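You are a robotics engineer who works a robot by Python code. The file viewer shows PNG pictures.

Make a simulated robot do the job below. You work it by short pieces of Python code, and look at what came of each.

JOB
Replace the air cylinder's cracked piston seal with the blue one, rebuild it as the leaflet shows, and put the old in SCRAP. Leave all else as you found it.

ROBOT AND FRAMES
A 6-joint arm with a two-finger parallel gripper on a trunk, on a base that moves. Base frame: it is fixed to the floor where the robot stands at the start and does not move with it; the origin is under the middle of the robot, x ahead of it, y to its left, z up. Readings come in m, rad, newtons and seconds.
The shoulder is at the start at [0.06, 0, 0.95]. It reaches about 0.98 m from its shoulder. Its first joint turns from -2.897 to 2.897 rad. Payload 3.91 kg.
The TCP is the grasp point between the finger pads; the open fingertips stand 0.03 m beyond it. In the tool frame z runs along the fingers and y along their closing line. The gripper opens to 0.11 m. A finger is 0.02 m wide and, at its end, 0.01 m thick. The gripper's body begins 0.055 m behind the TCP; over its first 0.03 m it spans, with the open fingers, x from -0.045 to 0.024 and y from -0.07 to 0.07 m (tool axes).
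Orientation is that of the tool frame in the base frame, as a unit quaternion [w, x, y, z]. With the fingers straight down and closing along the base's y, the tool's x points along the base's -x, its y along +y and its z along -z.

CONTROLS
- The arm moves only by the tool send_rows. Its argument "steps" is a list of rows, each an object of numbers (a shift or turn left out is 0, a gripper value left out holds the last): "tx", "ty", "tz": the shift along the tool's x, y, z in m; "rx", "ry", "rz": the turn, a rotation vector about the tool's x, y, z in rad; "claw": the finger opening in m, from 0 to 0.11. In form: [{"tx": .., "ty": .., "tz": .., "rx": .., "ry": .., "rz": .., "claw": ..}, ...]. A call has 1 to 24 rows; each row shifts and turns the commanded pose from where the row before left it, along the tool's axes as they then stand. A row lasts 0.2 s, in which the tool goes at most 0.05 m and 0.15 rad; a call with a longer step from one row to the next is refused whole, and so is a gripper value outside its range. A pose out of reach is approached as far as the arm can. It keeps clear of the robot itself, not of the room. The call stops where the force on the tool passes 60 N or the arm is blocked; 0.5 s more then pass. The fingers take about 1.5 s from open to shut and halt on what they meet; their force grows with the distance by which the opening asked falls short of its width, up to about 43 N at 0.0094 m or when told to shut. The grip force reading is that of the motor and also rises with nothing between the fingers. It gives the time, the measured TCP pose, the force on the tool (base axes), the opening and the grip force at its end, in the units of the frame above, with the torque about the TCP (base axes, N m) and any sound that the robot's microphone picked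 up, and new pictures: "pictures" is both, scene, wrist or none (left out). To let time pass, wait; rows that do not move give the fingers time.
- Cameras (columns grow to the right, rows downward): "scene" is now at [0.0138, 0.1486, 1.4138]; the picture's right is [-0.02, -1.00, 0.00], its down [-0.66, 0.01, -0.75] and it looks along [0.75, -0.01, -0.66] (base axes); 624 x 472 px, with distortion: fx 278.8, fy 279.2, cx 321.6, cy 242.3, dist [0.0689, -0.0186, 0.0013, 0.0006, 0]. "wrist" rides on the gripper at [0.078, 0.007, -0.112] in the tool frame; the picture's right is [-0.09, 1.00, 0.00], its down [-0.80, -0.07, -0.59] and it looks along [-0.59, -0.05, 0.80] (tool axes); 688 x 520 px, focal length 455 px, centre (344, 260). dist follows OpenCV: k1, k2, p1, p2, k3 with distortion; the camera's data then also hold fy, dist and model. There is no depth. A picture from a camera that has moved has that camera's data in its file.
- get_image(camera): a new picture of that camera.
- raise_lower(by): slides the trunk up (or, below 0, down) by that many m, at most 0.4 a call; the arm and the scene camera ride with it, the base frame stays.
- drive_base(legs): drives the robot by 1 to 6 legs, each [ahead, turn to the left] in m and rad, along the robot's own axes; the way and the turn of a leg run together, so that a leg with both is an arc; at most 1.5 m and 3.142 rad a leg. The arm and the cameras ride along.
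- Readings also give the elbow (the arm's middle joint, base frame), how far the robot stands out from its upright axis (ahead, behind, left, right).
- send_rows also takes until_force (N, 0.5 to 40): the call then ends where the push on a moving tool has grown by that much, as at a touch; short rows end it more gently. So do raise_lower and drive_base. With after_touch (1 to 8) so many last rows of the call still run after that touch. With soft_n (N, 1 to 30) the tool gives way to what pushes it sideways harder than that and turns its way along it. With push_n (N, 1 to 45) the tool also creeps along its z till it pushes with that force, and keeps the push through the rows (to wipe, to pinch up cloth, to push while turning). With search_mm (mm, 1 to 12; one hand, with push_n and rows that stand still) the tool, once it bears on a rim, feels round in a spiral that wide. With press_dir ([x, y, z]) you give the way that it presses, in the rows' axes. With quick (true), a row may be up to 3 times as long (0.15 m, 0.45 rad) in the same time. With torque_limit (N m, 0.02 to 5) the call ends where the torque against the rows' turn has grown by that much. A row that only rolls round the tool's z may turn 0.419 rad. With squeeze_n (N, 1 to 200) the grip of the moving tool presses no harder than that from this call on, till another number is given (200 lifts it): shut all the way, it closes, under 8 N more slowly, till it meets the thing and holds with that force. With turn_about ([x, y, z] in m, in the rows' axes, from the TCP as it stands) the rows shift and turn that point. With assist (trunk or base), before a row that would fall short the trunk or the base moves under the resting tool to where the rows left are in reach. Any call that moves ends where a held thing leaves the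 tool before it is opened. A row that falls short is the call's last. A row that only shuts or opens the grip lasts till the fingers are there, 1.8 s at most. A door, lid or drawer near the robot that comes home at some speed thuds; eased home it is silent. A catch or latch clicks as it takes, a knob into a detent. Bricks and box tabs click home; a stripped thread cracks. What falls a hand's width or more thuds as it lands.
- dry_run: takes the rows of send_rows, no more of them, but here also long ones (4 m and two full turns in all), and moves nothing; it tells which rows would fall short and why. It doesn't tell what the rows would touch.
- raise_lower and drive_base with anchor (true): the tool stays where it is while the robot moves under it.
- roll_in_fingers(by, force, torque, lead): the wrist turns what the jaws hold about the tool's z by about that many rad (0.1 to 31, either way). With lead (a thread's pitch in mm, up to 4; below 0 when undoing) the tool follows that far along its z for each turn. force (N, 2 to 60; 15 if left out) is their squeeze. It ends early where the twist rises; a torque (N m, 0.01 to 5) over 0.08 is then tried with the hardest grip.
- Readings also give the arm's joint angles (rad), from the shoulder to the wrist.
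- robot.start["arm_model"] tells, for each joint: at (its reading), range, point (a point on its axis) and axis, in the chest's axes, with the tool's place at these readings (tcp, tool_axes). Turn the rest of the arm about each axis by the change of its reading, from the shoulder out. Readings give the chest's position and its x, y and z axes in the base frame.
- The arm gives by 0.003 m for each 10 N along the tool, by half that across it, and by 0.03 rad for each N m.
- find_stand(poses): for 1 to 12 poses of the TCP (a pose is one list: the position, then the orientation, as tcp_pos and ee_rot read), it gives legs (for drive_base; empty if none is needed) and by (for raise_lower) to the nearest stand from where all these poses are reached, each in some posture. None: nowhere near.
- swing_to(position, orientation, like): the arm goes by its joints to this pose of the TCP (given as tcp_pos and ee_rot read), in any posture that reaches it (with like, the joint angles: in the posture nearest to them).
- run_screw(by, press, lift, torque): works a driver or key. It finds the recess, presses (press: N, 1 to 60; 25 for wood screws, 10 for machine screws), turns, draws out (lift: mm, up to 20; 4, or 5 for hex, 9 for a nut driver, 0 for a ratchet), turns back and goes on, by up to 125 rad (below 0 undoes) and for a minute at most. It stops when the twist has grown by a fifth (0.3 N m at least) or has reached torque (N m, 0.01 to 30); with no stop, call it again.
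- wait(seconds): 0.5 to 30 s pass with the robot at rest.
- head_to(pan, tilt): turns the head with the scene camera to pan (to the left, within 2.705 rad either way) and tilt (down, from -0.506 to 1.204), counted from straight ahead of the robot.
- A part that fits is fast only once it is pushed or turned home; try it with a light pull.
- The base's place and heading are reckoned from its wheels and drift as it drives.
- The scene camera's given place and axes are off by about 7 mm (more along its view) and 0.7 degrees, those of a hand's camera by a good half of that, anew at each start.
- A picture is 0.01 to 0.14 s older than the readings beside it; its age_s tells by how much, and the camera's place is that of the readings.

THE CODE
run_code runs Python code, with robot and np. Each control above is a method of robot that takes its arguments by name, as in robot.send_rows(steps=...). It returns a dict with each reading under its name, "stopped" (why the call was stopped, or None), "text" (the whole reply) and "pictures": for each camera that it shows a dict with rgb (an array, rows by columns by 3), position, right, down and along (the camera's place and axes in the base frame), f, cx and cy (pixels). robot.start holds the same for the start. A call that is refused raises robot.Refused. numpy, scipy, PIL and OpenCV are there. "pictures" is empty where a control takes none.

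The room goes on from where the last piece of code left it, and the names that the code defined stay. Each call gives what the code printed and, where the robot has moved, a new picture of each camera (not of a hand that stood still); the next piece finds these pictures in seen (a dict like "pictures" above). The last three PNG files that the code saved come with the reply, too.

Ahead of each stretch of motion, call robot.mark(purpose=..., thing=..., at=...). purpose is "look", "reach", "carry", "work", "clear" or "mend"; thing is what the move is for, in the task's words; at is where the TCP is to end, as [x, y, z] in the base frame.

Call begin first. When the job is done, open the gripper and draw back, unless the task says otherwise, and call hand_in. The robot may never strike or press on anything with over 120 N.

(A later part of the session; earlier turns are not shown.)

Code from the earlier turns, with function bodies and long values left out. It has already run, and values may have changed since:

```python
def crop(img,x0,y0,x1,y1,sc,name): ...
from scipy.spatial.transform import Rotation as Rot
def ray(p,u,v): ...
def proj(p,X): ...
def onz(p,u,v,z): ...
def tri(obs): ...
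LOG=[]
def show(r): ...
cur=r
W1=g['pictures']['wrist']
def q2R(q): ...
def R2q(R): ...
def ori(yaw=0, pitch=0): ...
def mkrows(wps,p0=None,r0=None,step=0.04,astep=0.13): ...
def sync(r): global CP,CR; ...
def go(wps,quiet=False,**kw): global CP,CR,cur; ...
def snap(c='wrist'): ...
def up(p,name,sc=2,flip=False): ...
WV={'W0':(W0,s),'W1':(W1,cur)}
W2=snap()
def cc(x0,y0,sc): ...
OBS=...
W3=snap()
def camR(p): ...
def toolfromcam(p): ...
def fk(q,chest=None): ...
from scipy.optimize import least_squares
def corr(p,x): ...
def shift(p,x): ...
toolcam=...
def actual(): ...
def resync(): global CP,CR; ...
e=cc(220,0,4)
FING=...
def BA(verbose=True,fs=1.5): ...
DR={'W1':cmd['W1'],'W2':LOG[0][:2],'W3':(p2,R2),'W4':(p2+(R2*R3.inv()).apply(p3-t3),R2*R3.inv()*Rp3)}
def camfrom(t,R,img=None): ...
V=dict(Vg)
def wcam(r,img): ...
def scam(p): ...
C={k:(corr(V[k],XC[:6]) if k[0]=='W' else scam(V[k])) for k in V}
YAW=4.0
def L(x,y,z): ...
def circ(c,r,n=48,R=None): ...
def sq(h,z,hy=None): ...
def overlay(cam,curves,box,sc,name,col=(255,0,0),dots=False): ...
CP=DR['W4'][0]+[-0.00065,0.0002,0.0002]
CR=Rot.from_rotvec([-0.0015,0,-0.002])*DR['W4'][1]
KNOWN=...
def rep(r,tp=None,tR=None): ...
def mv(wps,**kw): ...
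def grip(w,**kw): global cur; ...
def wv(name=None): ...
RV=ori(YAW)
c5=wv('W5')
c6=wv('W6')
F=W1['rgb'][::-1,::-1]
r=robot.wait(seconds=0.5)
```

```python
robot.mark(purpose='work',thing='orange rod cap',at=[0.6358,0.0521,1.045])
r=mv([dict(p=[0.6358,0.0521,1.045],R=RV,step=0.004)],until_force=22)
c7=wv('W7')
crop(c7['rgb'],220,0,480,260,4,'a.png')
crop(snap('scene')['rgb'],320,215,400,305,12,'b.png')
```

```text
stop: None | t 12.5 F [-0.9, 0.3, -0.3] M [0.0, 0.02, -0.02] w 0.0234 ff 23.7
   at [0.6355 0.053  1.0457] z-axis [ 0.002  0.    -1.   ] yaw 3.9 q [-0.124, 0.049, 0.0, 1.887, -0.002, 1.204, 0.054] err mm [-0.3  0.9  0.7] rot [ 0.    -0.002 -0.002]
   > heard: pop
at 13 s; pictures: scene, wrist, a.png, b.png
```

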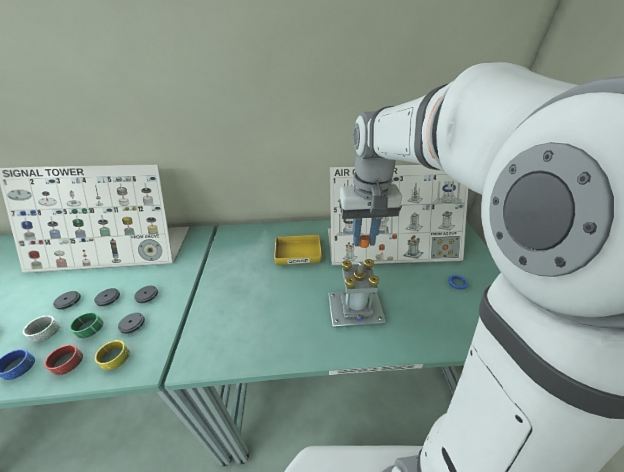

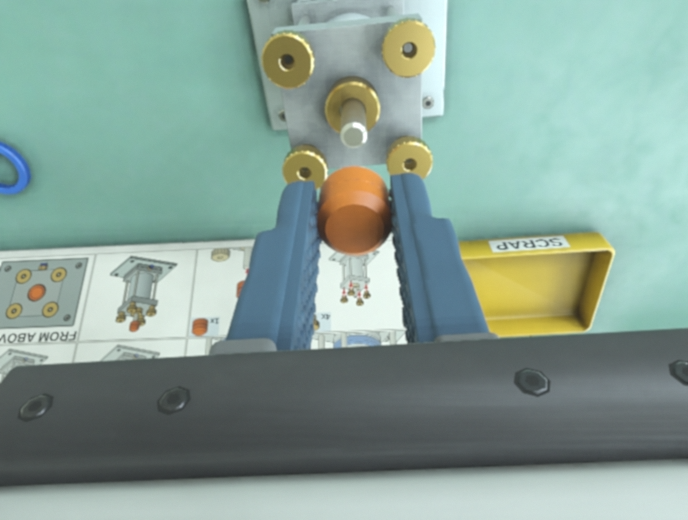

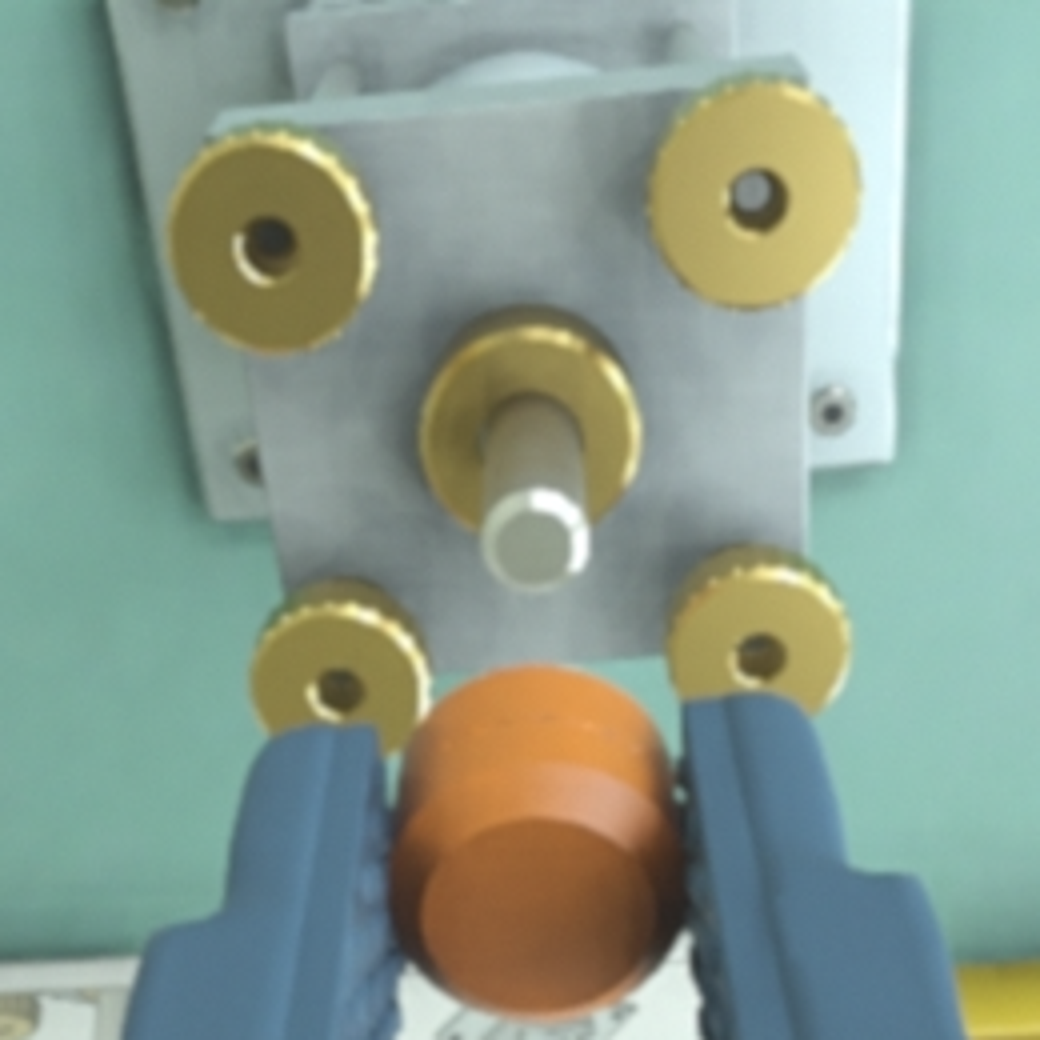

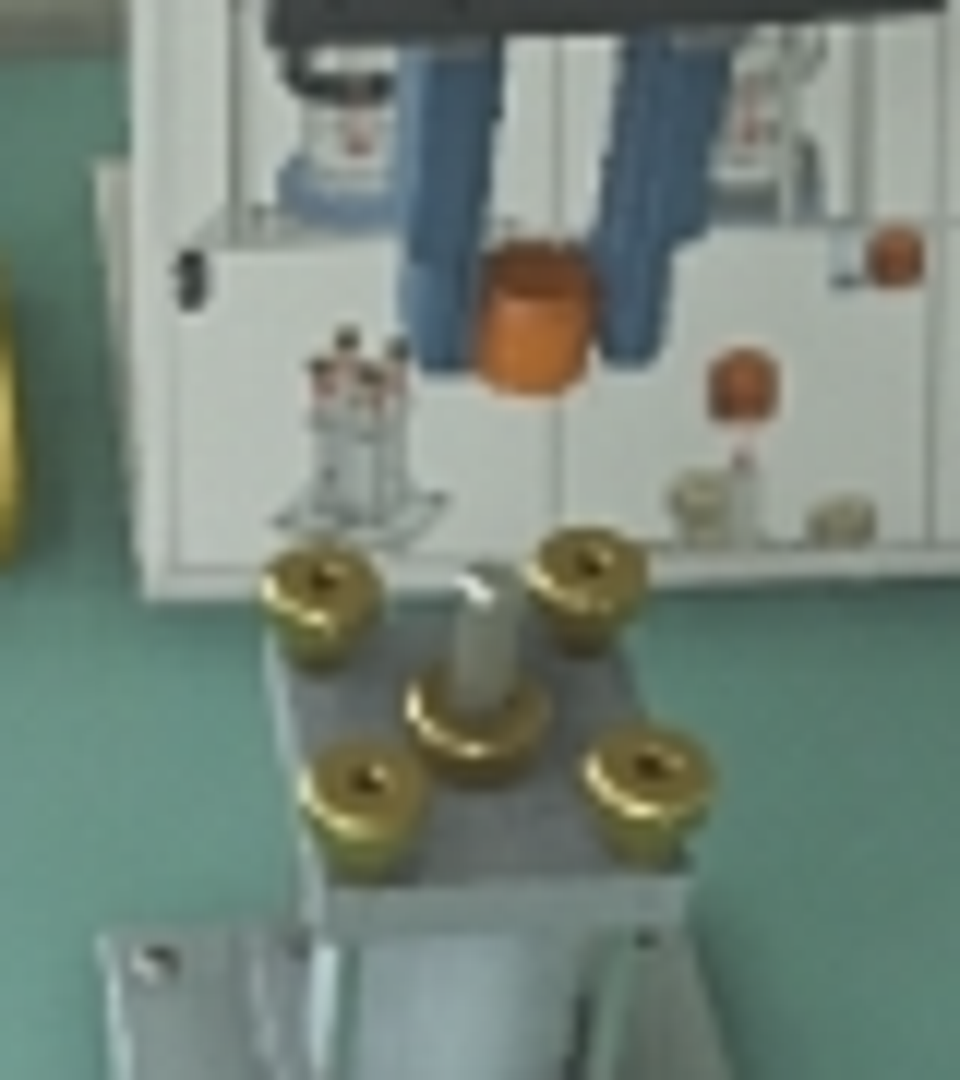

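```python
def addview(k):
    p,r=WV[k];V[k]=camfrom(np.array(r['tcp_pos']),q2R(r['ee_rot']),p['rgb'])
for k in('W5','W6','W7'):addview(k)
e5=cc(220,60,4);e6=cc(220,20,4)
OBS['nNR'].update(W5=e5(173,196),W6=e6(215,258),W7=e(266,250))
OBS['nNL'].update(W5=e5(843,133),W6=e6(798,201),W7=e(756,201))
OBS['nFR'].update(W7=e(335,693));OBS['nFL'].update(W7=e(759,659))
OBS['sFL'].update(W7=e(832,411),W6=e6(863,395))
OBS['bFL'].update(W7=e(895,461),W6=e6(929,449),W5=e5(962,352))
OBS['bFR'].update(W7=e(212,521),W6=e6(178,514))
OBS['cap'].update(W5=e5(536,677))
FING+=[([0.01,-1,0.03],0.0234,e(377,728)),([0.01,1,0.03],0.0234,e(684,703))]
XC,PT=BA()
C={k:(corr(V[k],XC[:6]) if k[0]=='W' else scam(V[k])) for k in V}
N=np.array([PT[k] for k in('nNR','nNL','nFR','nFL')]);print(N.mean(0))
S7=scam(seen['scene'])
print('rod top',tri([(C['W7'],*e(534,545)),(S7,320+492/12,215+582/12)]))
for z in(0.945,0.95,0.955):print(onz(C['W7'],*e(534,545),z))
TC=corr(toolcam,XC[:6]);TC['rgb']=C['W7']['rgb']
def onx(p,u,v,x):
    o,d_=ray(p,u,v);return o+d_*(x-o[0])/d_[0]
for uv in [(724,698),(770,693),(810,720),(830,790),(848,868),(918,875),(945,950),(965,1000)]:
    print(uv,onx(TC,*e(*uv),0.01)-[0,0.0117,0])
for uv in [(470,280),(490,335),(498,340),(438,340)]: print(uv,onx(TC,*uv,0.01)-[0,0.0117,0])
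print('body edge',[onx(TC,u,v,0.024) for u,v in[(344,348),(100,361),(600,333)]])
```

```text
cost 159.71524256470133 W [-0.0012 -0.0019  0.0095  0.0024 -0.0103 -0.0026] sd [0.0003 0.0003 0.0012 0.0013 0.0012 0.0007] 
S [-0.0052  0.0046 -0.004   0.0175  0.0022 -0.0032] odo [ 0.0009 -0.0012  0.0056] half 0.0007023668602422362
nNR [0.6106 0.022  0.9256] sd [0.6 0.2 1.2] {'W1': (-0.1, -0.1), 'S2': (0.2, 0.0), 'S0': (0.3, -0.0), 'W3': (0.3, -0.4), 'W4': (0.4, -1.1), 'W5': (-0.2, 0.6), 'W6': (1.0, 0.8), 'W7': (-1.5, 0.1)}
nFR [0.6667 0.0259 0.926 ] sd [0.7 0.2 1.2] {'W1': (-0.1, 0.5), 'S2': (0.0, -0.3), 'S0': (0.5, 0.2), 'W3': (0.7, -0.2), 'W4': (0.3, -0.7), 'W7': (-0.9, 0.6)}
nNL [0.6073 0.0789 0.923 ] sd [0.7 0.2 1.5] {'S2': (-0.2, 0.7), 'S0': (0.1, 0.4), 'W3': (0.9, -0.2), 'W4': (1.1, -1.0), 'W5': (-1.2, 0.3), 'W6': (0.5, 0.9), 'W7': (-1.2, 0.2)}
nFL [0.6641 0.0825 0.9237] sd [0.9 0.3 1.6] {'S2': (-0.3, -0.0), 'S0': (0.1, 0.3), 'W3': (0.5, 0.1), 'W4': (0.5, -0.5), 'W7': (-1.1, 0.6)}
cap [0.6392 0.0524 0.9579] sd [0.8 0.2 1.4] {'S2': (-0.2, -0.1), 'S0': (0.1, -0.2), 'W3': (-0.5, -0.1), 'W4': (0.9, -0.4), 'W5': (-0.5, 0.4)}
sNR [ 0.5987 -0.0082  0.788 ] sd [0.7 0.3 1.3] {'W1': (-0.1, -0.3), 'S2': (0.1, -0.3), 'S0': (0.3, 0.4), 'W0': (-0.2, 0.4), 'W3': (0.2, -0.2), 'W4': (0.1, 0.2)}
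sFR [ 0.6824 -0.0025  0.7881] sd [0.8 0.4 1.4] {'W1': (-0.1, -0.3), 'S2': (-0.8, -0.7), 'S0': (0.4, 0.4), 'W0': (-0.3, 0.4), 'W3': (0.2, -0.2)}
sNL [0.5903 0.1051 0.7895] sd [0.8 0.6 1.5] {'W1': (-0.4, 0.0), 'S2': (0.2, 0.3), 'S0': (0.1, -0.3), 'W0': (0.7, -0.0)}
sFL [0.6736 0.1116 0.79  ] sd [1.  0.4 2.2] {'S2': (-0.1, -0.0), 'S0': (0.1, 0.1), 'W4': (0.2, -0.7), 'W7': (-0.6, 0.0), 'W6': (0.3, 0.6)}
seal [ 0.7235 -0.2583  0.7863] sd [0.9 0.6 1.5] {'W1': (-0.2, 0.2), 'W0': (-0.1, 0.2), 'S2': (0.1, -0.4), 'W3': (0.2, -0.5)}
bFR [ 0.6948 -0.0137  0.7861] sd [0.8 0.4 1.3] {'W3': (0.6, -1.2), 'W1': (-0.3, -0.1), 'W0': (0.5, -0.4), 'W7': (-1.3, 0.7), 'W6': (0.5, 0.8)}
lBL [0.799  0.11   0.7828] sd [2.  0.6 2.8] {'W3': (0.2, -0.1), 'S2': (-0.7, 0.1), 'S0': (0.0, -0.5), 'W4': (-0.4, 0.1)}
lBR [ 0.8122 -0.3083  0.7881] sd [1.2 0.9 1.7] {'W3': (0.1, -0.7), 'W1': (-0.0, 0.8)}
bFL [0.6854 0.1257 0.7851] sd [1.  0.5 2.2] {'W4': (0.9, -0.7), 'S2': (-0.2, -0.2), 'S0': (-0.2, 0.1), 'W7': (-0.9, 0.1), 'W6': (0.5, 0.3), 'W5': (-0.6, 0.2)}
[[-0.4, -0.1], [0.6, 0.9], [0.5, -1.2], [-0.0, 2.2], [0.0, -0.4], [-0.3, -0.9], [-0.7, -0.7], [-0.8, -0.7]]
[0.6371 0.0523 0.9246]
rod top (array([0.6371, 0.0527, 0.9497]), [array([-1.1, -0.4]), array([-0.2, -0.1])])
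[0.6391 0.0532 0.945 ]
[0.6371 0.0532 0.95  ]
[0.6352 0.0532 0.955 ]
(724, 698) [0.01   0.0041 0.0298]
(770, 693) [0.01   0.0078 0.03  ]
(810, 720) [0.01   0.0103 0.0248]
(830, 790) [0.01   0.0103 0.0135]
(848, 868) [0.01   0.01   0.0026]
(918, 875) [0.01   0.0144 0.001 ]
(945, 950) [ 0.01    0.0145 -0.0081]
(965, 1000) [ 0.01    0.0147 -0.0135]
(470, 280) [ 0.01    0.0144 -0.025 ]
(490, 335) [ 0.01    0.0146 -0.0419]
(498, 340) [ 0.01    0.0157 -0.0433]
(438, 340) [ 0.01    0.0046 -0.0424]
body edge [array([ 0.024 , -0.0003, -0.056 ]), array([ 0.024 , -0.0391, -0.0558]), array([ 0.024 ,  0.0374, -0.056 ])]
at 13 s; pictures: none, as the robot has not moved
```

```python
def BA2(verbose=True):
    sqn={'nNR':(-1,-1),'nNL':(-1,1),'nFR':(1,-1),'nFL':(1,1)}
    names=[n for n in OBS if n not in sqn]
    X0=np.array([PT[n] if n in PT else tri([(V[k],*uv) for k,uv in OBS[n].items()])[0] for n in names])
    used=set(k for o in OBS.values() for k in o)
    wk=[k for k in V if k[0]=='W' and k in used];nv=len(wk)
    def cams(x):
        C={}
        for k,p in V.items():
            if k not in used: continue
            q=corr(p,x[0:6] if k[0]=='W' else x[6:12])
            if k in('W0','S0'):q=shift(q,x[12:15])
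            if k in wk:
                j=21+6*wk.index(k);dd=x[j:j+6];Rr=Rot.from_rotvec(dd[3:])
                t=np.array(WV[k][1]['tcp_pos']);q['position']=t+Rr.apply(q['position']-t)+dd[:3]
                for kk in('right','down','along'):q[kk]=Rr.apply(q[kk])
            C[k]=q
        return C
    def pts(x):
        P=dict(zip(names,x[21+6*nv:].reshape(-1,3)))
        for n,(sx,sy) in sqn.items(): P[n]=x[16:19]+Rot.from_euler('z',x[19]).apply([sx*x[20],sy*x[20],0])
        return P
    def fres(x):
        tc=corr(toolcam,x[:6])
        return [proj(tc,[X[0],X[1]*(w/2+x[15]),X[2]])[0]-uv for X,w,uv in FING]
    def fp(p,X):
        if 'dist' in p: return proj(p,X)[0]
        v=X-p['position'];z=v@p['along'];return np.array([p['cx']+p['f']*(v@p['right'])/z,p['cy']+p['f']*(v@p['down'])/z])
    def res(x):
        C=cams(x);P=pts(x);o=[]
        for n in OBS:
            for k,uv in OBS[n].items(): o+=list((fp(C[k],P[n])-uv)/0.3)
        o+=list(np.ravel(fres(x))/1.0)
        o+=list(x[0:3]/[0.003,0.003,0.008])+list(x[3:6]/0.006)+list(x[6:9]/[0.007,0.007,0.015])+list(x[9:12]/0.01)+list(x[12:15]/[0.003,0.003,0.005])+[x[15]/0.002]
        o+=list((x[21:21+6*nv].reshape(-1,6)/[.0004,.0004,.0004,.001,.001,.001]).ravel())
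        zs=np.array([P[n][2] for n in('sNR','sNL','sFR','sFL')]);o+=list((zs-zs.mean())/0.0003)
        return np.array(o)
    x0=np.r_[XC[:16],0.636,0.052,0.928,0.07,0.028,np.zeros(6*nv),X0.ravel()]
    so=least_squares(res,x0,x_scale=0.001)
    x=so.x;sd=np.sqrt(np.diag(np.linalg.inv(so.jac.T@so.jac)))
    C=cams(x);P=pts(x)
    print('cost',so.cost,'n',len(so.fun),'W',x[:6],'sd',sd[:6],'\nS',x[6:12],'odo',x[12:15],'half',x[15])
    print('square',x[16:21],'sd',sd[16:21],'yaw',np.degrees(x[19]))
    for n in OBS: print(n,P[n],max(np.abs(proj(C[k],P[n])[0]-uv).max() for k,uv in OBS[n].items()).round(1))
    for k in wk: j=21+6*wk.index(k);print(k,np.round(x[j:j+6]*1000,1))
    return x,P,C
XC,PT,C2=BA2();C.update(C2)
```

```text
cost 59.861507027013246 n 222 W [-0.002  -0.0021  0.0083  0.0006 -0.0053 -0.0018] sd [0.0004 0.0004 0.0009 0.002  0.0021 0.0017] 
S [ 0.0013  0.0013 -0.0105  0.0154 -0.0081 -0.0008] odo [-0.0002 -0.0015  0.0035] half 0.000978515902961001
square [0.6359 0.0523 0.9275 0.0704 0.0281] sd [0.0006 0.0002 0.001  0.002  0.0001] yaw 4.031066516902252
nNR [0.6098 0.0222 0.9275] 0.3
nFR [0.6659 0.0262 0.9275] 0.4
nNL [0.6059 0.0784 0.9275] 0.4
nFL [0.662  0.0823 0.9275] 0.3
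cap [0.637  0.0523 0.9617] 0.5
sNR [ 0.5982 -0.0072  0.7891] 0.5
sFR [ 0.6819 -0.0013  0.7893] 0.7
sNL [0.5901 0.1071 0.7896] 0.4
sFL [0.674  0.1128 0.7894] 0.4
seal [ 0.7244 -0.258   0.7848] 0.1
bFR [ 0.6946 -0.0126  0.7874] 0.5
lBL [0.7986 0.1117 0.784 ] 0.4
lBR [ 0.8141 -0.3085  0.7855] 0.3
bFL [0.6856 0.1267 0.7854] 0.3
W0 [ 0.1  0.3  0.2  1.  -0.3  0.8]
W1 [-0.1 -0.2  0.  -0.8  0.8 -0.7]
W3 [-0.1  0.1 -0.1  0.9  1.4 -0.4]
W4 [-0.4  0.3  0.  -0.   0.1 -0.3]
W5 [ 0.4 -0.1 -0.2 -0.6 -0.1 -0.1]
W6 [ 0.3  0.2 -0.2  0.4 -0.9  0.2]
W7 [-0.2 -0.7  0.2 -0.9 -0.9  0.4]
at 13 s; pictures: none, as the robot has not moved
```

```python
AX=np.array([0.6359,0.0523]);YAW=4.0;RV=ori(YAW)
from scipy.spatial.transform import Slerp
from math import comb
def bez(pts,R=None,claw=None,step=0.04,astep=0.13,p0=None,r0=None,rspan=(0,1),cstart=0.0):
    """waypoints (one row each) along a Bezier curve from the commanded pose"""
    p0=CP if p0 is None else np.array(p0);r0=CR if r0 is None else r0
    P=np.array([p0]+[np.array(p,float) for p in pts]);n=len(P)-1
    t=np.linspace(0,1,400)[:,None]
    B=sum(comb(n,i)*t**i*(1-t)**(n-i)*P[i] for i in range(n+1))
    sl=np.r_[0,np.cumsum(np.linalg.norm(np.diff(B,axis=0),axis=1))]
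    R=r0 if R is None else R
    dv=(r0.inv()*R).as_rotvec()
    N=max(1,int(np.ceil(max(sl[-1]/step,np.linalg.norm(dv)/astep/(rspan[1]-rspan[0])))))
    out=[]
    for i in range(1,N+1):
        u=i/N;p=np.array([np.interp(u*sl[-1],sl,B[:,k]) for k in range(3)])
        ur=np.clip((u-rspan[0])/(rspan[1]-rspan[0]),0,1)
        out.append(dict(p=p,R=r0*Rot.from_rotvec(dv*ur),n=1,claw=claw if u>=cstart else None))
    return out
PARK={'cap':np.array([0.555,0.205])}
x,y=PARK['cap']
robot.mark(purpose='carry',thing='orange rod cap',at=[x,y,0.815])
r=mv(bez([[0.56,0.20,1.04],[x,y,0.93],[x,y,0.826]],RV))
r=mv([dict(p=[x,y,0.808],R=RV,step=0.002)],until_force=3)
c8=wv('W8')
```

```text
stop: None | t 14.9 F [-0.8, 0.0, -0.1] M [0.0, -0.01, 0.01] w 0.0234 ff 24.0
   at [0.5542 0.2046 0.8249] z-axis [ 0.002 -0.002 -1.   ] yaw 3.9 q [-0.552, 0.309, 0.0, 2.255, -0.003, 0.576, 0.483] err mm [-0.8 -0.4 -1.1] rot [-0.002 -0.002 -0.002]
stop: stopped in row 9: the force on the tool changed by as much as was asked; the commanded pose now lies on the row's line, as far along as the tool got | t 17.2 F [0.1, 0.9, 1.0] M [0.04, -0.01, 0.02] w 0.0234 ff 23.8
   at [0.5559 0.2047 0.8133] z-axis [ 0.002  0.    -1.   ] yaw 3.9 q [-0.55, 0.337, 0.0, 2.26, -0.003, 0.545, 0.482] err mm [ 0.9 -0.3  5.3] rot [ 0.    -0.002 -0.002]
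   > stopped in row 9: the force on the tool changed by as much as was asked; the commanded pose now lies on the row's line, as far along as the tool got
at 17 s; pictures: scene, wrist
```

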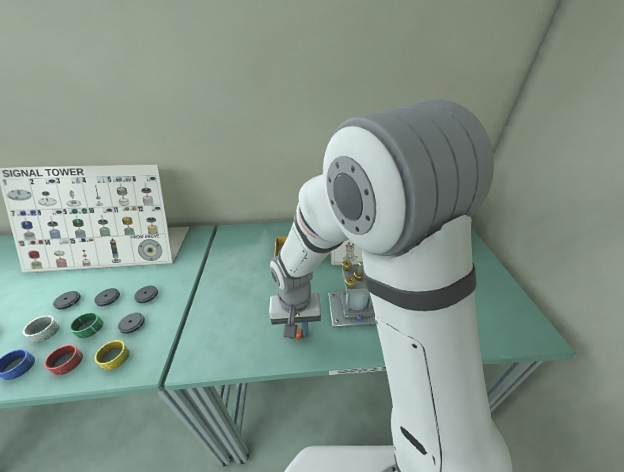

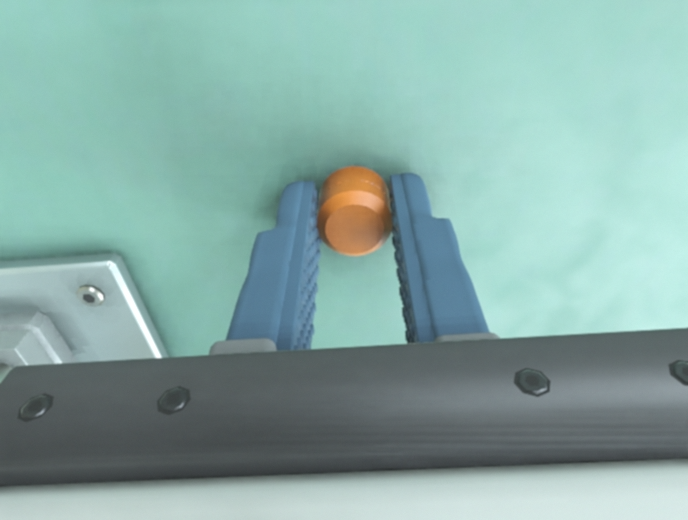

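```python
def go(wps,quiet=False,**kw):
    global CP,CR,cur
    rows,p,R=mkrows(wps)
    assert len(rows)<=24,len(rows)
    p0,r0=CP.copy(),CR
    r=robot.send_rows(steps=rows,**kw);cur=r
    CP=p;CR=R
    t=np.array(r['tcp_pos'])
    if r['stopped']:
        # commanded pose lies on the path, as far along as the tool got
        best=None;pp=p0;RR=r0
        for row in rows:
            pn=pp+RR.apply([row['tx'],row['ty'],row['tz']]);dv=np.array([row['rx'],row['ry'],row['rz']]);dd=pn-pp
            u=np.clip((t-pp)@dd/max(dd@dd,1e-12),0,1);q=pp+u*dd;dist=np.linalg.norm(q-t)
            if best is None or dist<best[0]:best=(dist,q,RR*Rot.from_rotvec(dv*u))
            pp=pn;RR=RR*Rot.from_rotvec(dv)
        CP,CR=best[1],best[2]
        if 'lies on the row' not in r['stopped'] or best[0]>0.004: sync(r)
    if 'push_n' in kw or 'soft_n' in kw: sync(r)
    LOG.append((p.copy(),R,r))
    return r
KNOWN=KNOWN+('stopped in row',)
CP=np.array([x,y,0.8133]);CR=RV
PARKZ={'cap':0.8133}
NUT={'NL':L(-.0281,.0281,0)[:2],'NR':L(-.0281,-.0281,0)[:2],'FL':L(.0281,.0281,0)[:2],'FR':L(.0281,-.0281,0)[:2]}
print(NUT)
robot.mark(purpose='clear',thing='orange rod cap',at=[x,y,0.85])
r=grip(0.04)
nx,ny=NUT['NL']
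robot.mark(purpose='reach',thing='thumb nut (near left)',at=[nx,ny,0.9495])
r=mv(bez([[x,y,0.98],[x,y,1.03],[nx,ny,1.04],[nx,ny,0.972]],RV))
c_=wv('W9')
cur_=[circ([*NUT[k],0.9275],rr) for k in NUT for rr in(0.0033,0.0115)]+[circ([*AX,0.917],0.014),circ([*AX,0.950],0.0045)]
overlay(c_,cur_,(150,60,450,330),3.5,'a.png')
```

```text
{'NL': array([0.6059, 0.0784]), 'NR': array([0.6098, 0.0223]), 'FL': array([0.662 , 0.0823]), 'FR': array([0.6659, 0.0262])}
stop: None | t 17.9 F [-1.1, 0.3, 0.3] M [0.01, -0.01, 0.0] w 0.0403 ff 0.1
   at [0.5559 0.2047 0.813 ] z-axis [ 0.002  0.    -1.   ] yaw 3.9 q [-0.55, 0.337, 0.0, 2.26, -0.003, 0.543, 0.482] err mm [ 0.9 -0.3 -0.3] rot [ 0.    -0.002 -0.002]
   > mean force: [0.08, -0.01, 0.42]
stop: None | t 20.2 F [0.2, -0.2, -0.4] M [-0.01, -0.01, -0.01] w 0.0403 ff 0.1
   at [0.6082 0.076  0.9712] z-axis [ 0.  0. -1.] yaw 4.0 q [-0.192, 0.065, 0.0, 2.084, 0.002, 0.993, 0.122] err mm [ 2.3 -2.4 -0.8] rot [0. 0. 0.]
at 20 s; pictures: scene, wrist, a.png
```

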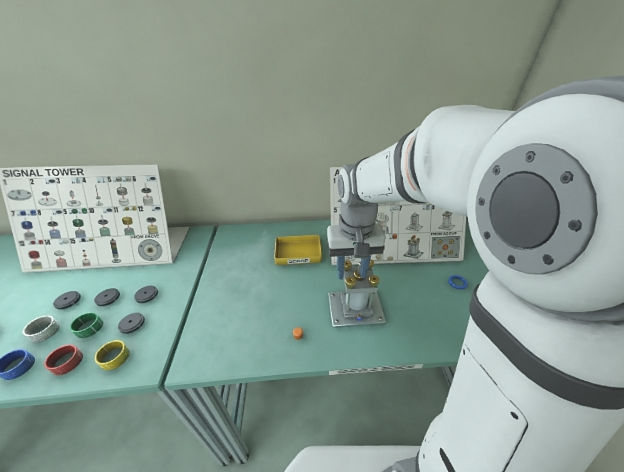

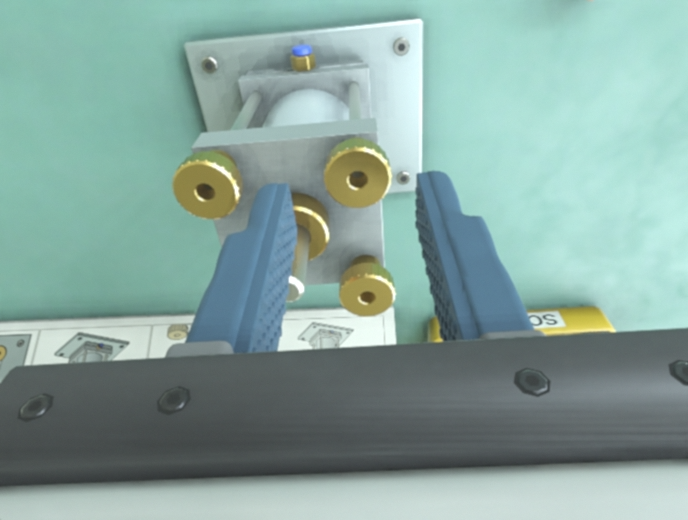

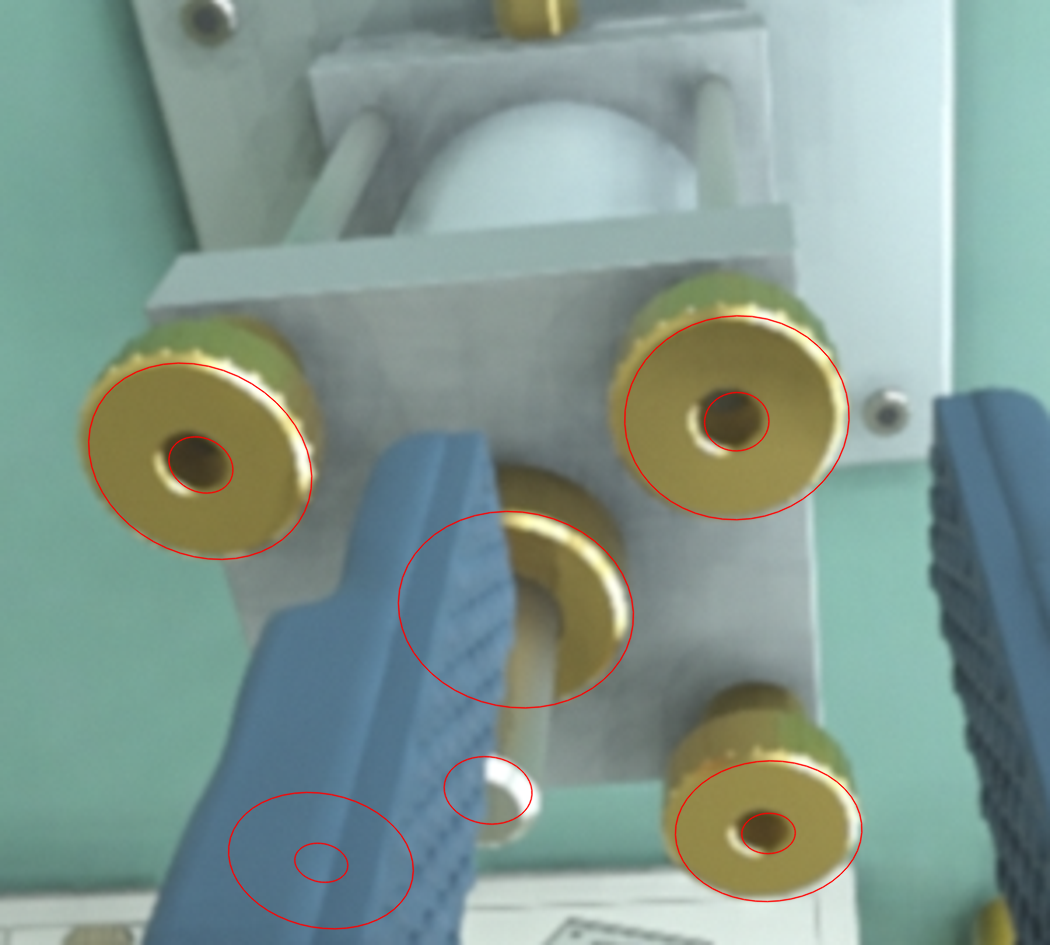

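```python
print(cur['robot x, y, heading'],cur['chest position'],cur['chest axes'])
r=mv([dict(p=[nx,ny,0.9495],R=RV,claw=0.034,step=0.008)])
print(cur['robot x, y, heading'],cur['chest position'],cur['chest axes'])
c_=wv('W10')
overlay(c_,cur_,(150,80,450,350),3.5,'a.png')
```

```text
[0.1612, -0.0024, 0.002] [0.1613, 0.0004, 0.9489] [[1.0, 0.001, 0.0], [-0.001, 1.0, -0.0001], [0.0, 0.0001, 1.0]]
stop: None | t 21.3 F [-0.3, -0.3, 0.6] M [-0.02, -0.01, -0.01] w 0.0343 ff 0.0
   at [0.6059 0.0772 0.9492] z-axis [ 0.  0. -1.] yaw 4.0 q [-0.195, 0.089, 0.0, 2.124, 0.0, 0.927, 0.126] err mm [-0.  -1.2 -0.3] rot [0. 0. 0.]
[0.1612, -0.0024, 0.002] [0.1613, 0.0003, 0.9489] [[1.0, 0.001, 0.0001], [-0.001, 1.0, 0.0], [-0.0001, 0.0, 1.0]]
at 21 s; pictures: scene, wrist, a.png
```

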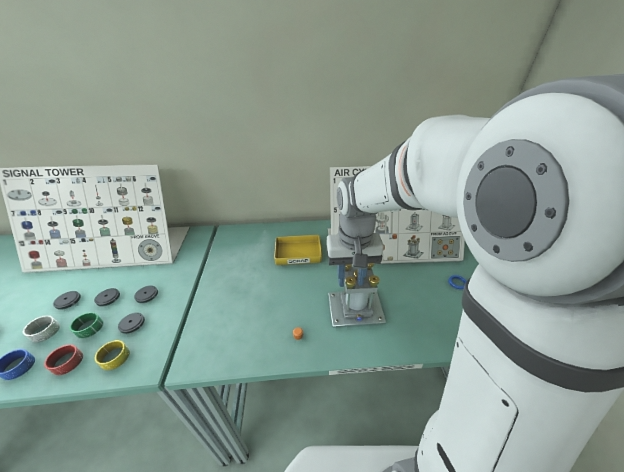

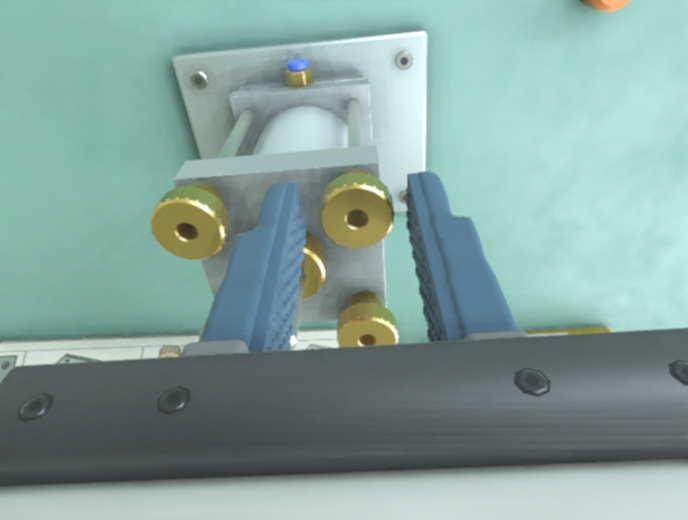

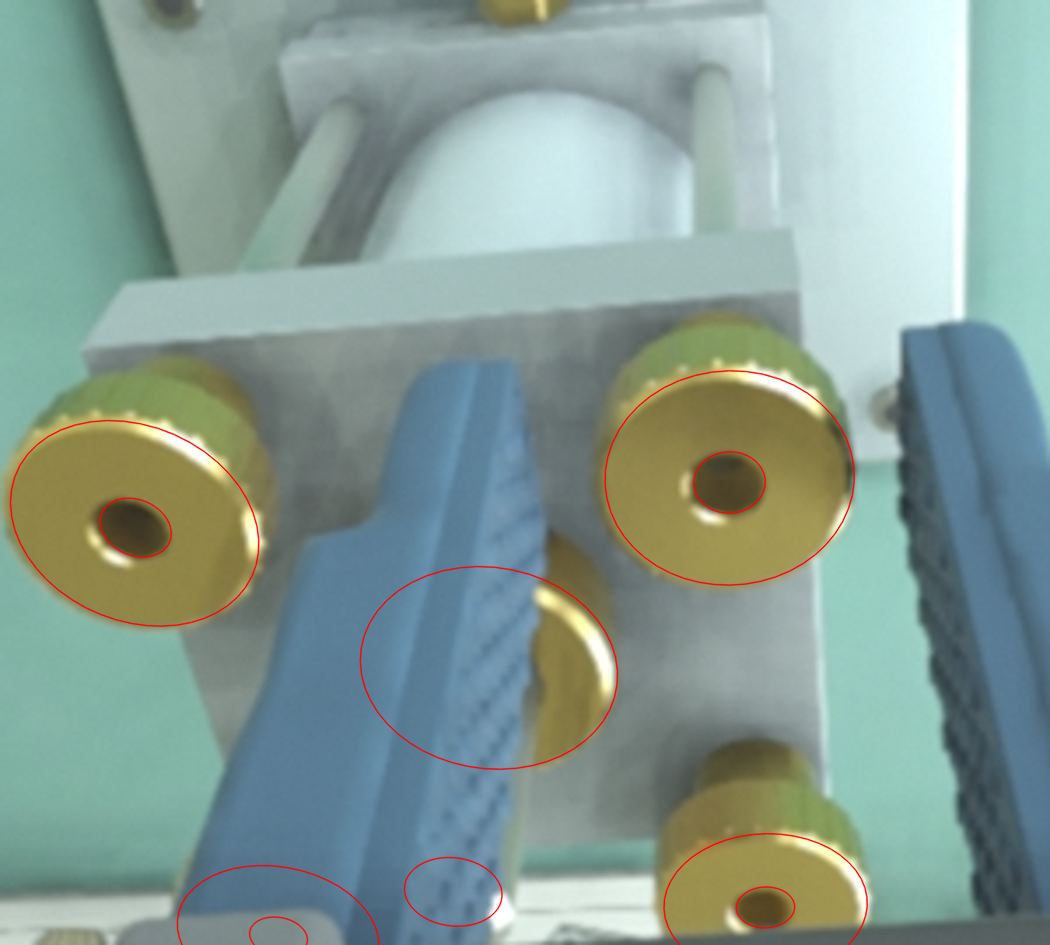

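```python
robot.mark(purpose='work',thing='thumb nut (near left)',at=[nx,ny,0.952])
r=robot.roll_in_fingers(by=-12.6,force=20,torque=0.8,lead=-1.0);cur=r
rep(r)
c_=wv('W11')
overlay(c_,cur_,(150,80,450,350),3.5,'a.png')
```

```text
stop: None | t 85.7 F [-0.2, -0.5, -0.3] M [-0.01, -0.04, 0.03] w 0.056 ff 0.1
   at [0.605  0.0795 0.9494] z-axis [ 0.005  0.004 -1.   ] yaw 115.4 q [-0.201, 0.086, 0.0, 2.128, 0.005, 0.923, -1.815] 
   > mean force: [0.01, -0.04, 0.07]
   > fingers rolled: -12.601
   > strokes: 6
at 86 s; pictures: scene, wrist, a.png
```

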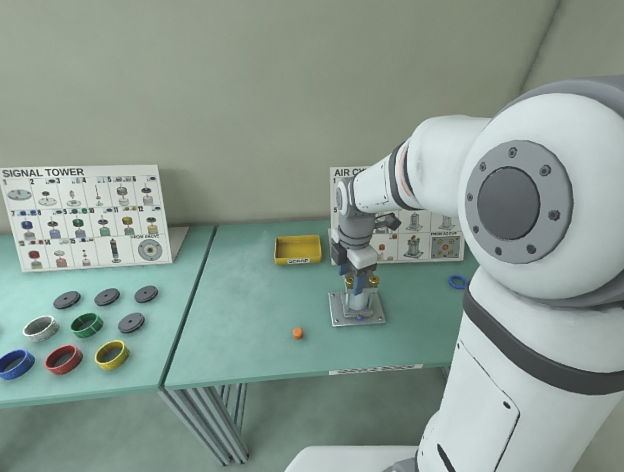

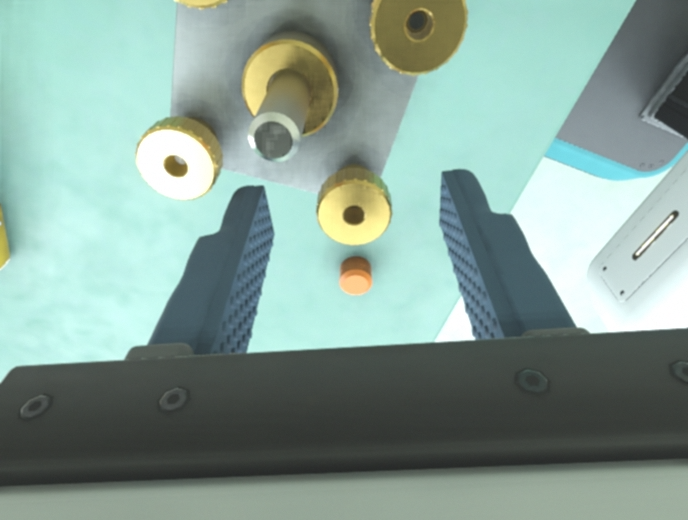

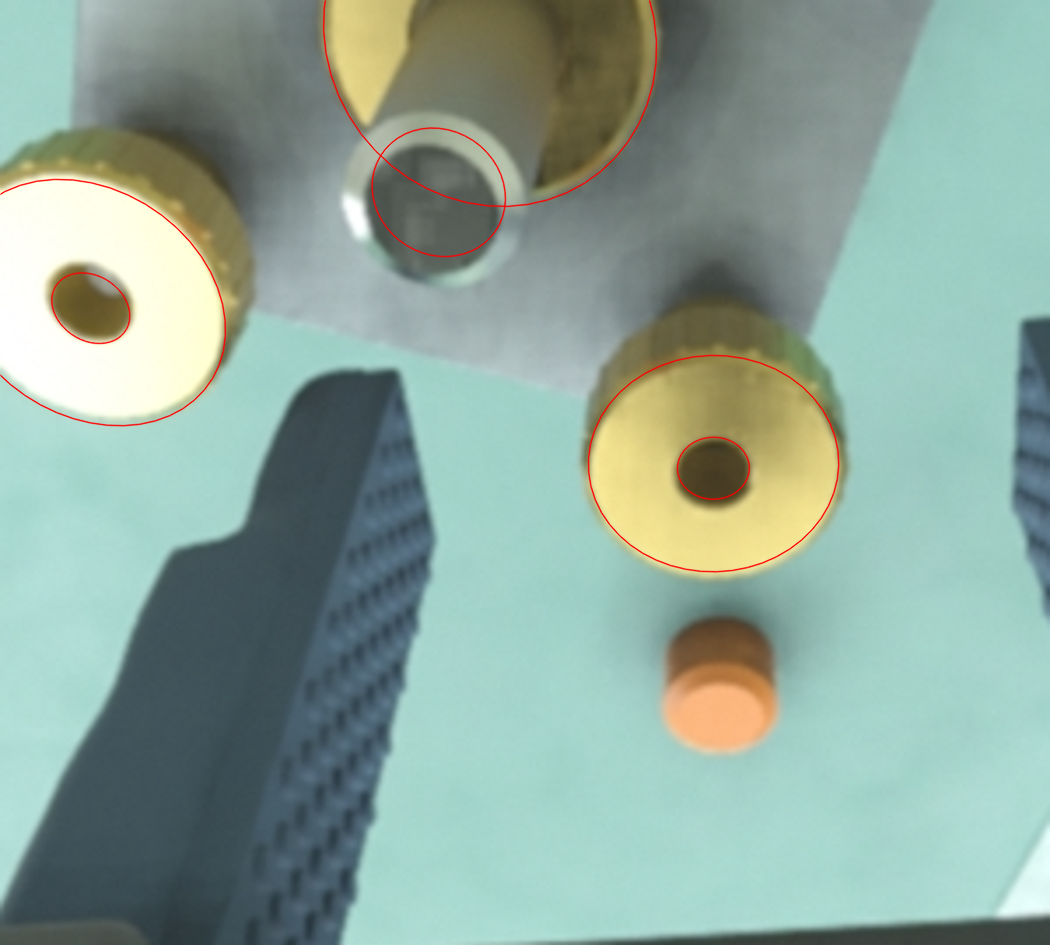

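```python
CP=np.array([nx,ny,0.9495]);CR=ori(115.4)
def raw(rows,**kw):
    """send tool-frame rows and keep the dead reckoning"""
    global CP,CR,cur
    r=robot.send_rows(steps=rows,**kw);cur=r
    for row in rows:
        CP=CP+CR.apply([row.get('tx',0),row.get('ty',0),row.get('tz',0)]);CR=CR*Rot.from_rotvec([row.get('rx',0),row.get('ry',0),row.get('rz',0)])
    return r
def rolls(a,mx=0.415):
    n=int(np.ceil(abs(a)/mx));return [dict(rz=a/n) for i in range(n)]
def meanF(r):
    for k in r:
        if 'mean' in k: return np.array(r[k])
    return np.array(r['ft_force'])
def short(r,tag=''):
    ex=[l for l in r['text'].split('\n') if not l.startswith(KNOWN+('mean force',))]
    print(tag,'t',r['time'],'p',r['tcp_pos'],'F',meanF(r),'M',r['moment'],'w',r['width'],'ff',r['finger_force'],'q7',r['joint angles'][6],r['stopped'] or '',ex or '')
try:
    print(robot.dry_run(steps=[dict(rz=0.41,tz=0.0001)])['text'])
except Exception as ex: print('ERR',ex)
QM=2.85
r=raw([dict(claw=0.031)]+rolls(QM-cur['joint angles'][6])+[dict(claw=0.017)],squeeze_n=200);short(r,'back')
r=raw(rolls(-2*QM)+[dict(tz=-0.0025),dict(),dict()]);short(r,'undo')
print(r.keys())
```

```text
every row is in reach
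back t 89.7 p [0.6066, 0.0782, 0.9484] F [ 0.6 -4.6  0.3] M [-0.06, -0.02, -0.01] w 0.0228 ff 25.5 q7 2.85  
undo t 93.2 p [0.6063, 0.078, 0.9505] F [ 2.75 -5.74 -5.12] M [-0.05, -0.07, 0.01] w 0.0228 ff 24.9 q7 -2.841  
dict_keys(['stopped', 'text', 'time', 'tcp_pos', 'ee_rot', 'ft_force', 'mean force', 'moment', 'width', 'finger_force', 'joint angles', 'elbow', "joints allow a turn about the tool's z of", 'trunk travel left (down, up)', 'robot x, y, heading', 'stands out', 'chest position', 'chest axes', 'head pan, tilt', 'pictures'])
at 93 s; pictures: scene, wrist
```

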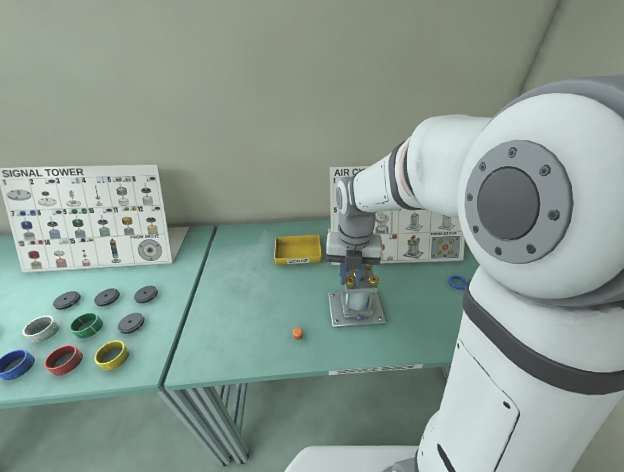

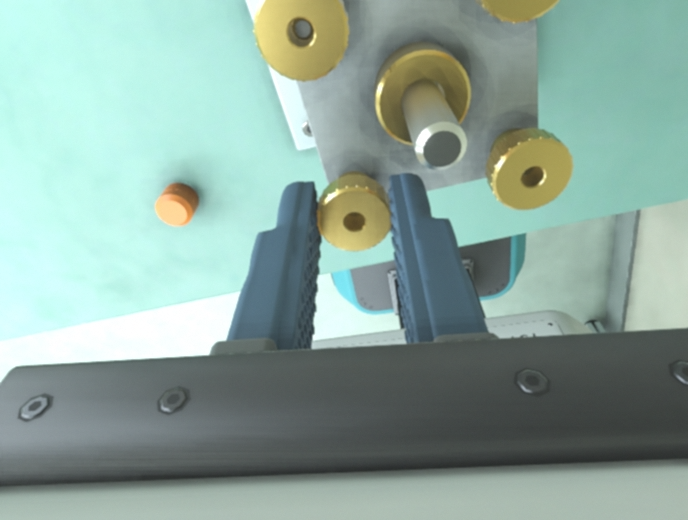

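```python
def base_shift(dv): 
    t=CR.inv().apply(dv);return dict(tx=float(t[0]),ty=float(t[1]),tz=float(t[2]))
TURN={'NL':12.6+5.7}
def undo_loop(k,nmax,z0=0.9495):
    for i in range(nmax):
        Fm=meanF(cur);dxy=np.clip(Fm[:2]*0.00015*0.6,-0.0006,0.0006)
        zt=z0+TURN[k]/2/np.pi*0.001
        row=base_shift([dxy[0],dxy[1],zt-CP[2]]);row['claw']=0.031
        r=raw([dict(claw=0.031),row]+rolls(2*QM)+[dict(claw=0.017)]);short(r,'back')
        if r['stopped']: return
        r=raw(rolls(-2*QM)+[dict(tz=-0.0025),dict(),dict()]);TURN[k]+=2*QM;short(r,'undo %.1f'%(TURN[k]/2/np.pi))
        if r['stopped']: return
        if meanF(r)[2]>-2.0: print('free?');return
undo_loop('NL',3)
c_=wv('W12')
cur_=[circ([*NUT[k],0.9275+(TURN.get(k,0)/2/np.pi*0.001)],rr) for k in NUT for rr in(0.0033,0.0115)]
overlay(c_,cur_,(230,0,600,300),3,'a.png');print(CP)
```

```text
back t 98.2 p [0.6079, 0.0786, 0.9521] F [ 1.6 -2.2  0.1] M [-0.07, -0.07, -0.03] w 0.0227 ff 25.0 q7 2.848  
undo 3.8 t 101.8 p [0.6087, 0.0782, 0.952] F [ 2.2  -2.87 -4.78] M [0.01, -0.07, 0.01] w 0.0228 ff 25.8 q7 -2.852  
back t 106.7 p [0.6071, 0.0792, 0.9525] F [ 2.1 -2.9  0.3] M [-0.1, -0.01, -0.03] w 0.0228 ff 25.5 q7 2.852  
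undo 4.7 t 110.4 p [0.6062, 0.0781, 0.9551] F [ 1.42 -2.47 -0.61] M [-0.15, 0.01, -0.03] w 0.0228 ff 25.0 q7 -2.848  
free?
[0.6064 0.0776 0.9558]
at 110 s; pictures: scene, wrist, a.png
```

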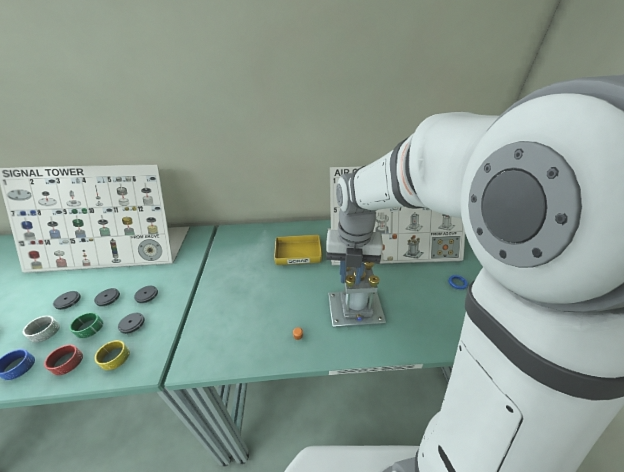

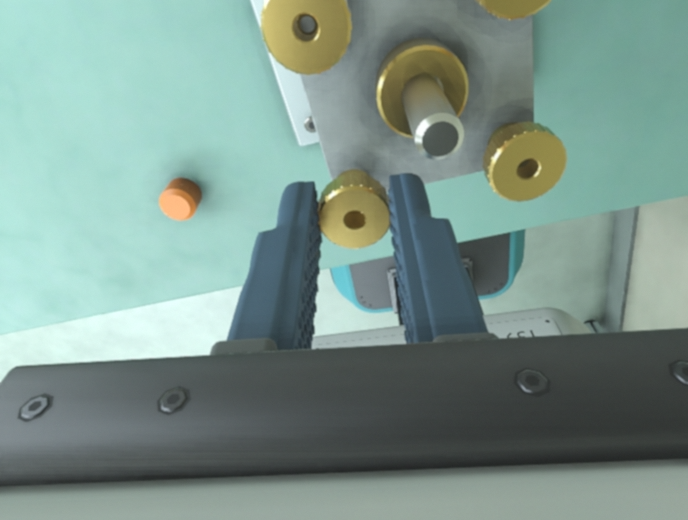

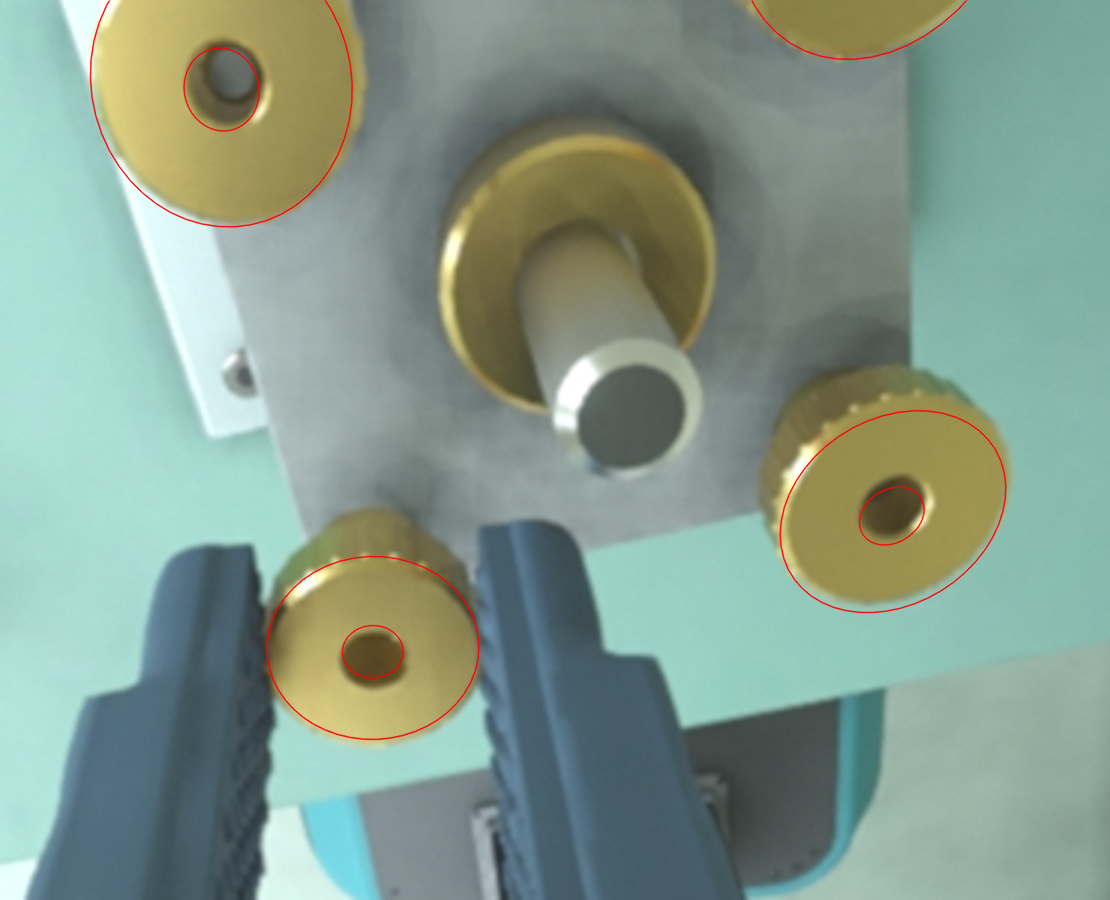

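```python
PARK.update(NL=np.array([0.605,0.21]),NR=np.array([0.65,0.213]),FL=np.array([0.695,0.216]),FR=np.array([0.74,0.219]))
def yawof(R):
    y_=R.apply([0,1,0]);return np.degrees(np.arctan2(-y_[0],y_[1]))
def bezyaw(pts,dyaw,claw=None,step=0.04,astep=0.145,rspan=(0,1),cstart=0):
    """like bez, with an explicit turn about the vertical (may pass 180 deg); ends upright"""
    y0=yawof(CR);n=int(np.ceil(abs(np.radians(dyaw))/astep/(rspan[1]-rspan[0])))
    w=bez(pts,CR,claw,step,cstart=cstart)
    if len(w)<n:
        tot=sum(np.linalg.norm(b_-a_) for a_,b_ in zip([CP]+[q['p'] for q in w[:-1]],[q['p'] for q in w]))
        w=bez(pts,CR,claw,tot/(n-0.3),cstart=cstart)
    N=len(w)
    for i,q in enumerate(w):
        u=np.clip(((i+1)/N-rspan[0])/(rspan[1]-rspan[0]),0,1);q['R']=ori(y0+dyaw*u)
    return w
def mvlong(w,**kw):
    while len(w)>24:
        k=min(24,len(w)-len(w)//2 if len(w)<=48 else 24)
        r=go(w[:k],**kw);w=w[k:]
        if r['stopped']: rep(r);return r
    return mv(w,**kw)
def park_nut(k):
    x,y=PARK[k]
    robot.mark(purpose='carry',thing='thumb nut',at=[x,y,0.823])
    r=mv([dict(p=CP+[0,0,0.016],step=0.004)],until_force=10)
    if r['stopped']: return False
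    y0=yawof(CR)%360
    r=mvlong(bezyaw([CP+[0,0,0.06],[x,y,1.05],[x,y,0.92],[x,y,0.832]],YAW-y0))
    r=mv([dict(p=[x,y,0.816],R=RV,step=0.002)],until_force=2.5)
    PARKZ[k]=r['tcp_pos'][2];return True
print(yawof(CR))
park_nut('NL')
c_=wv('W13');crop(c_['rgb'],230,100,480,300,4,'a.png')
```

```text
174.7011317960402
stop: None | t 111.7 F [0.4, 1.0, 0.0] M [0.0, 0.03, 0.04] w 0.0228 ff 25.4
   at [0.6078 0.0792 0.971 ] z-axis [ 0.006  0.002 -1.   ] yaw 174.7 q [-0.199, 0.059, 0.0, 2.089, 0.002, 0.986, -2.85] err mm [ 1.4  1.6 -0.8] rot [ 0.002 -0.006  0.   ]
stop: None | t 116.4 F [-0.2, 0.0, -0.7] M [-0.03, 0.01, 0.01] w 0.0228 ff 25.5
   at [0.6045 0.2116 0.8322] z-axis [ 0.006  0.002 -1.   ] yaw 4.0 q [-0.503, 0.375, 0.0, 2.112, 0.0, 0.648, 0.433] err mm [-0.5  1.6  0.2] rot [ 0.002 -0.006  0.   ]
stop: stopped in row 7: the force on the tool changed by as much as was asked; the commanded pose now lies on the row's line, as far along as the tool got | t 118.2 F [-0.3, 1.5, 1.2] M [0.03, -0.03, -0.03] w 0.0228 ff 26.0
   at [0.6051 0.2122 0.8234] z-axis [ 0.008  0.004 -1.   ] yaw 4.2 q [-0.503, 0.394, 0.0, 2.117, 0.0, 0.623, 0.431] err mm [0.1 2.2 7.4] rot [ 0.004 -0.008  0.004]
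at 118 s; pictures: scene, wrist, a.png
```

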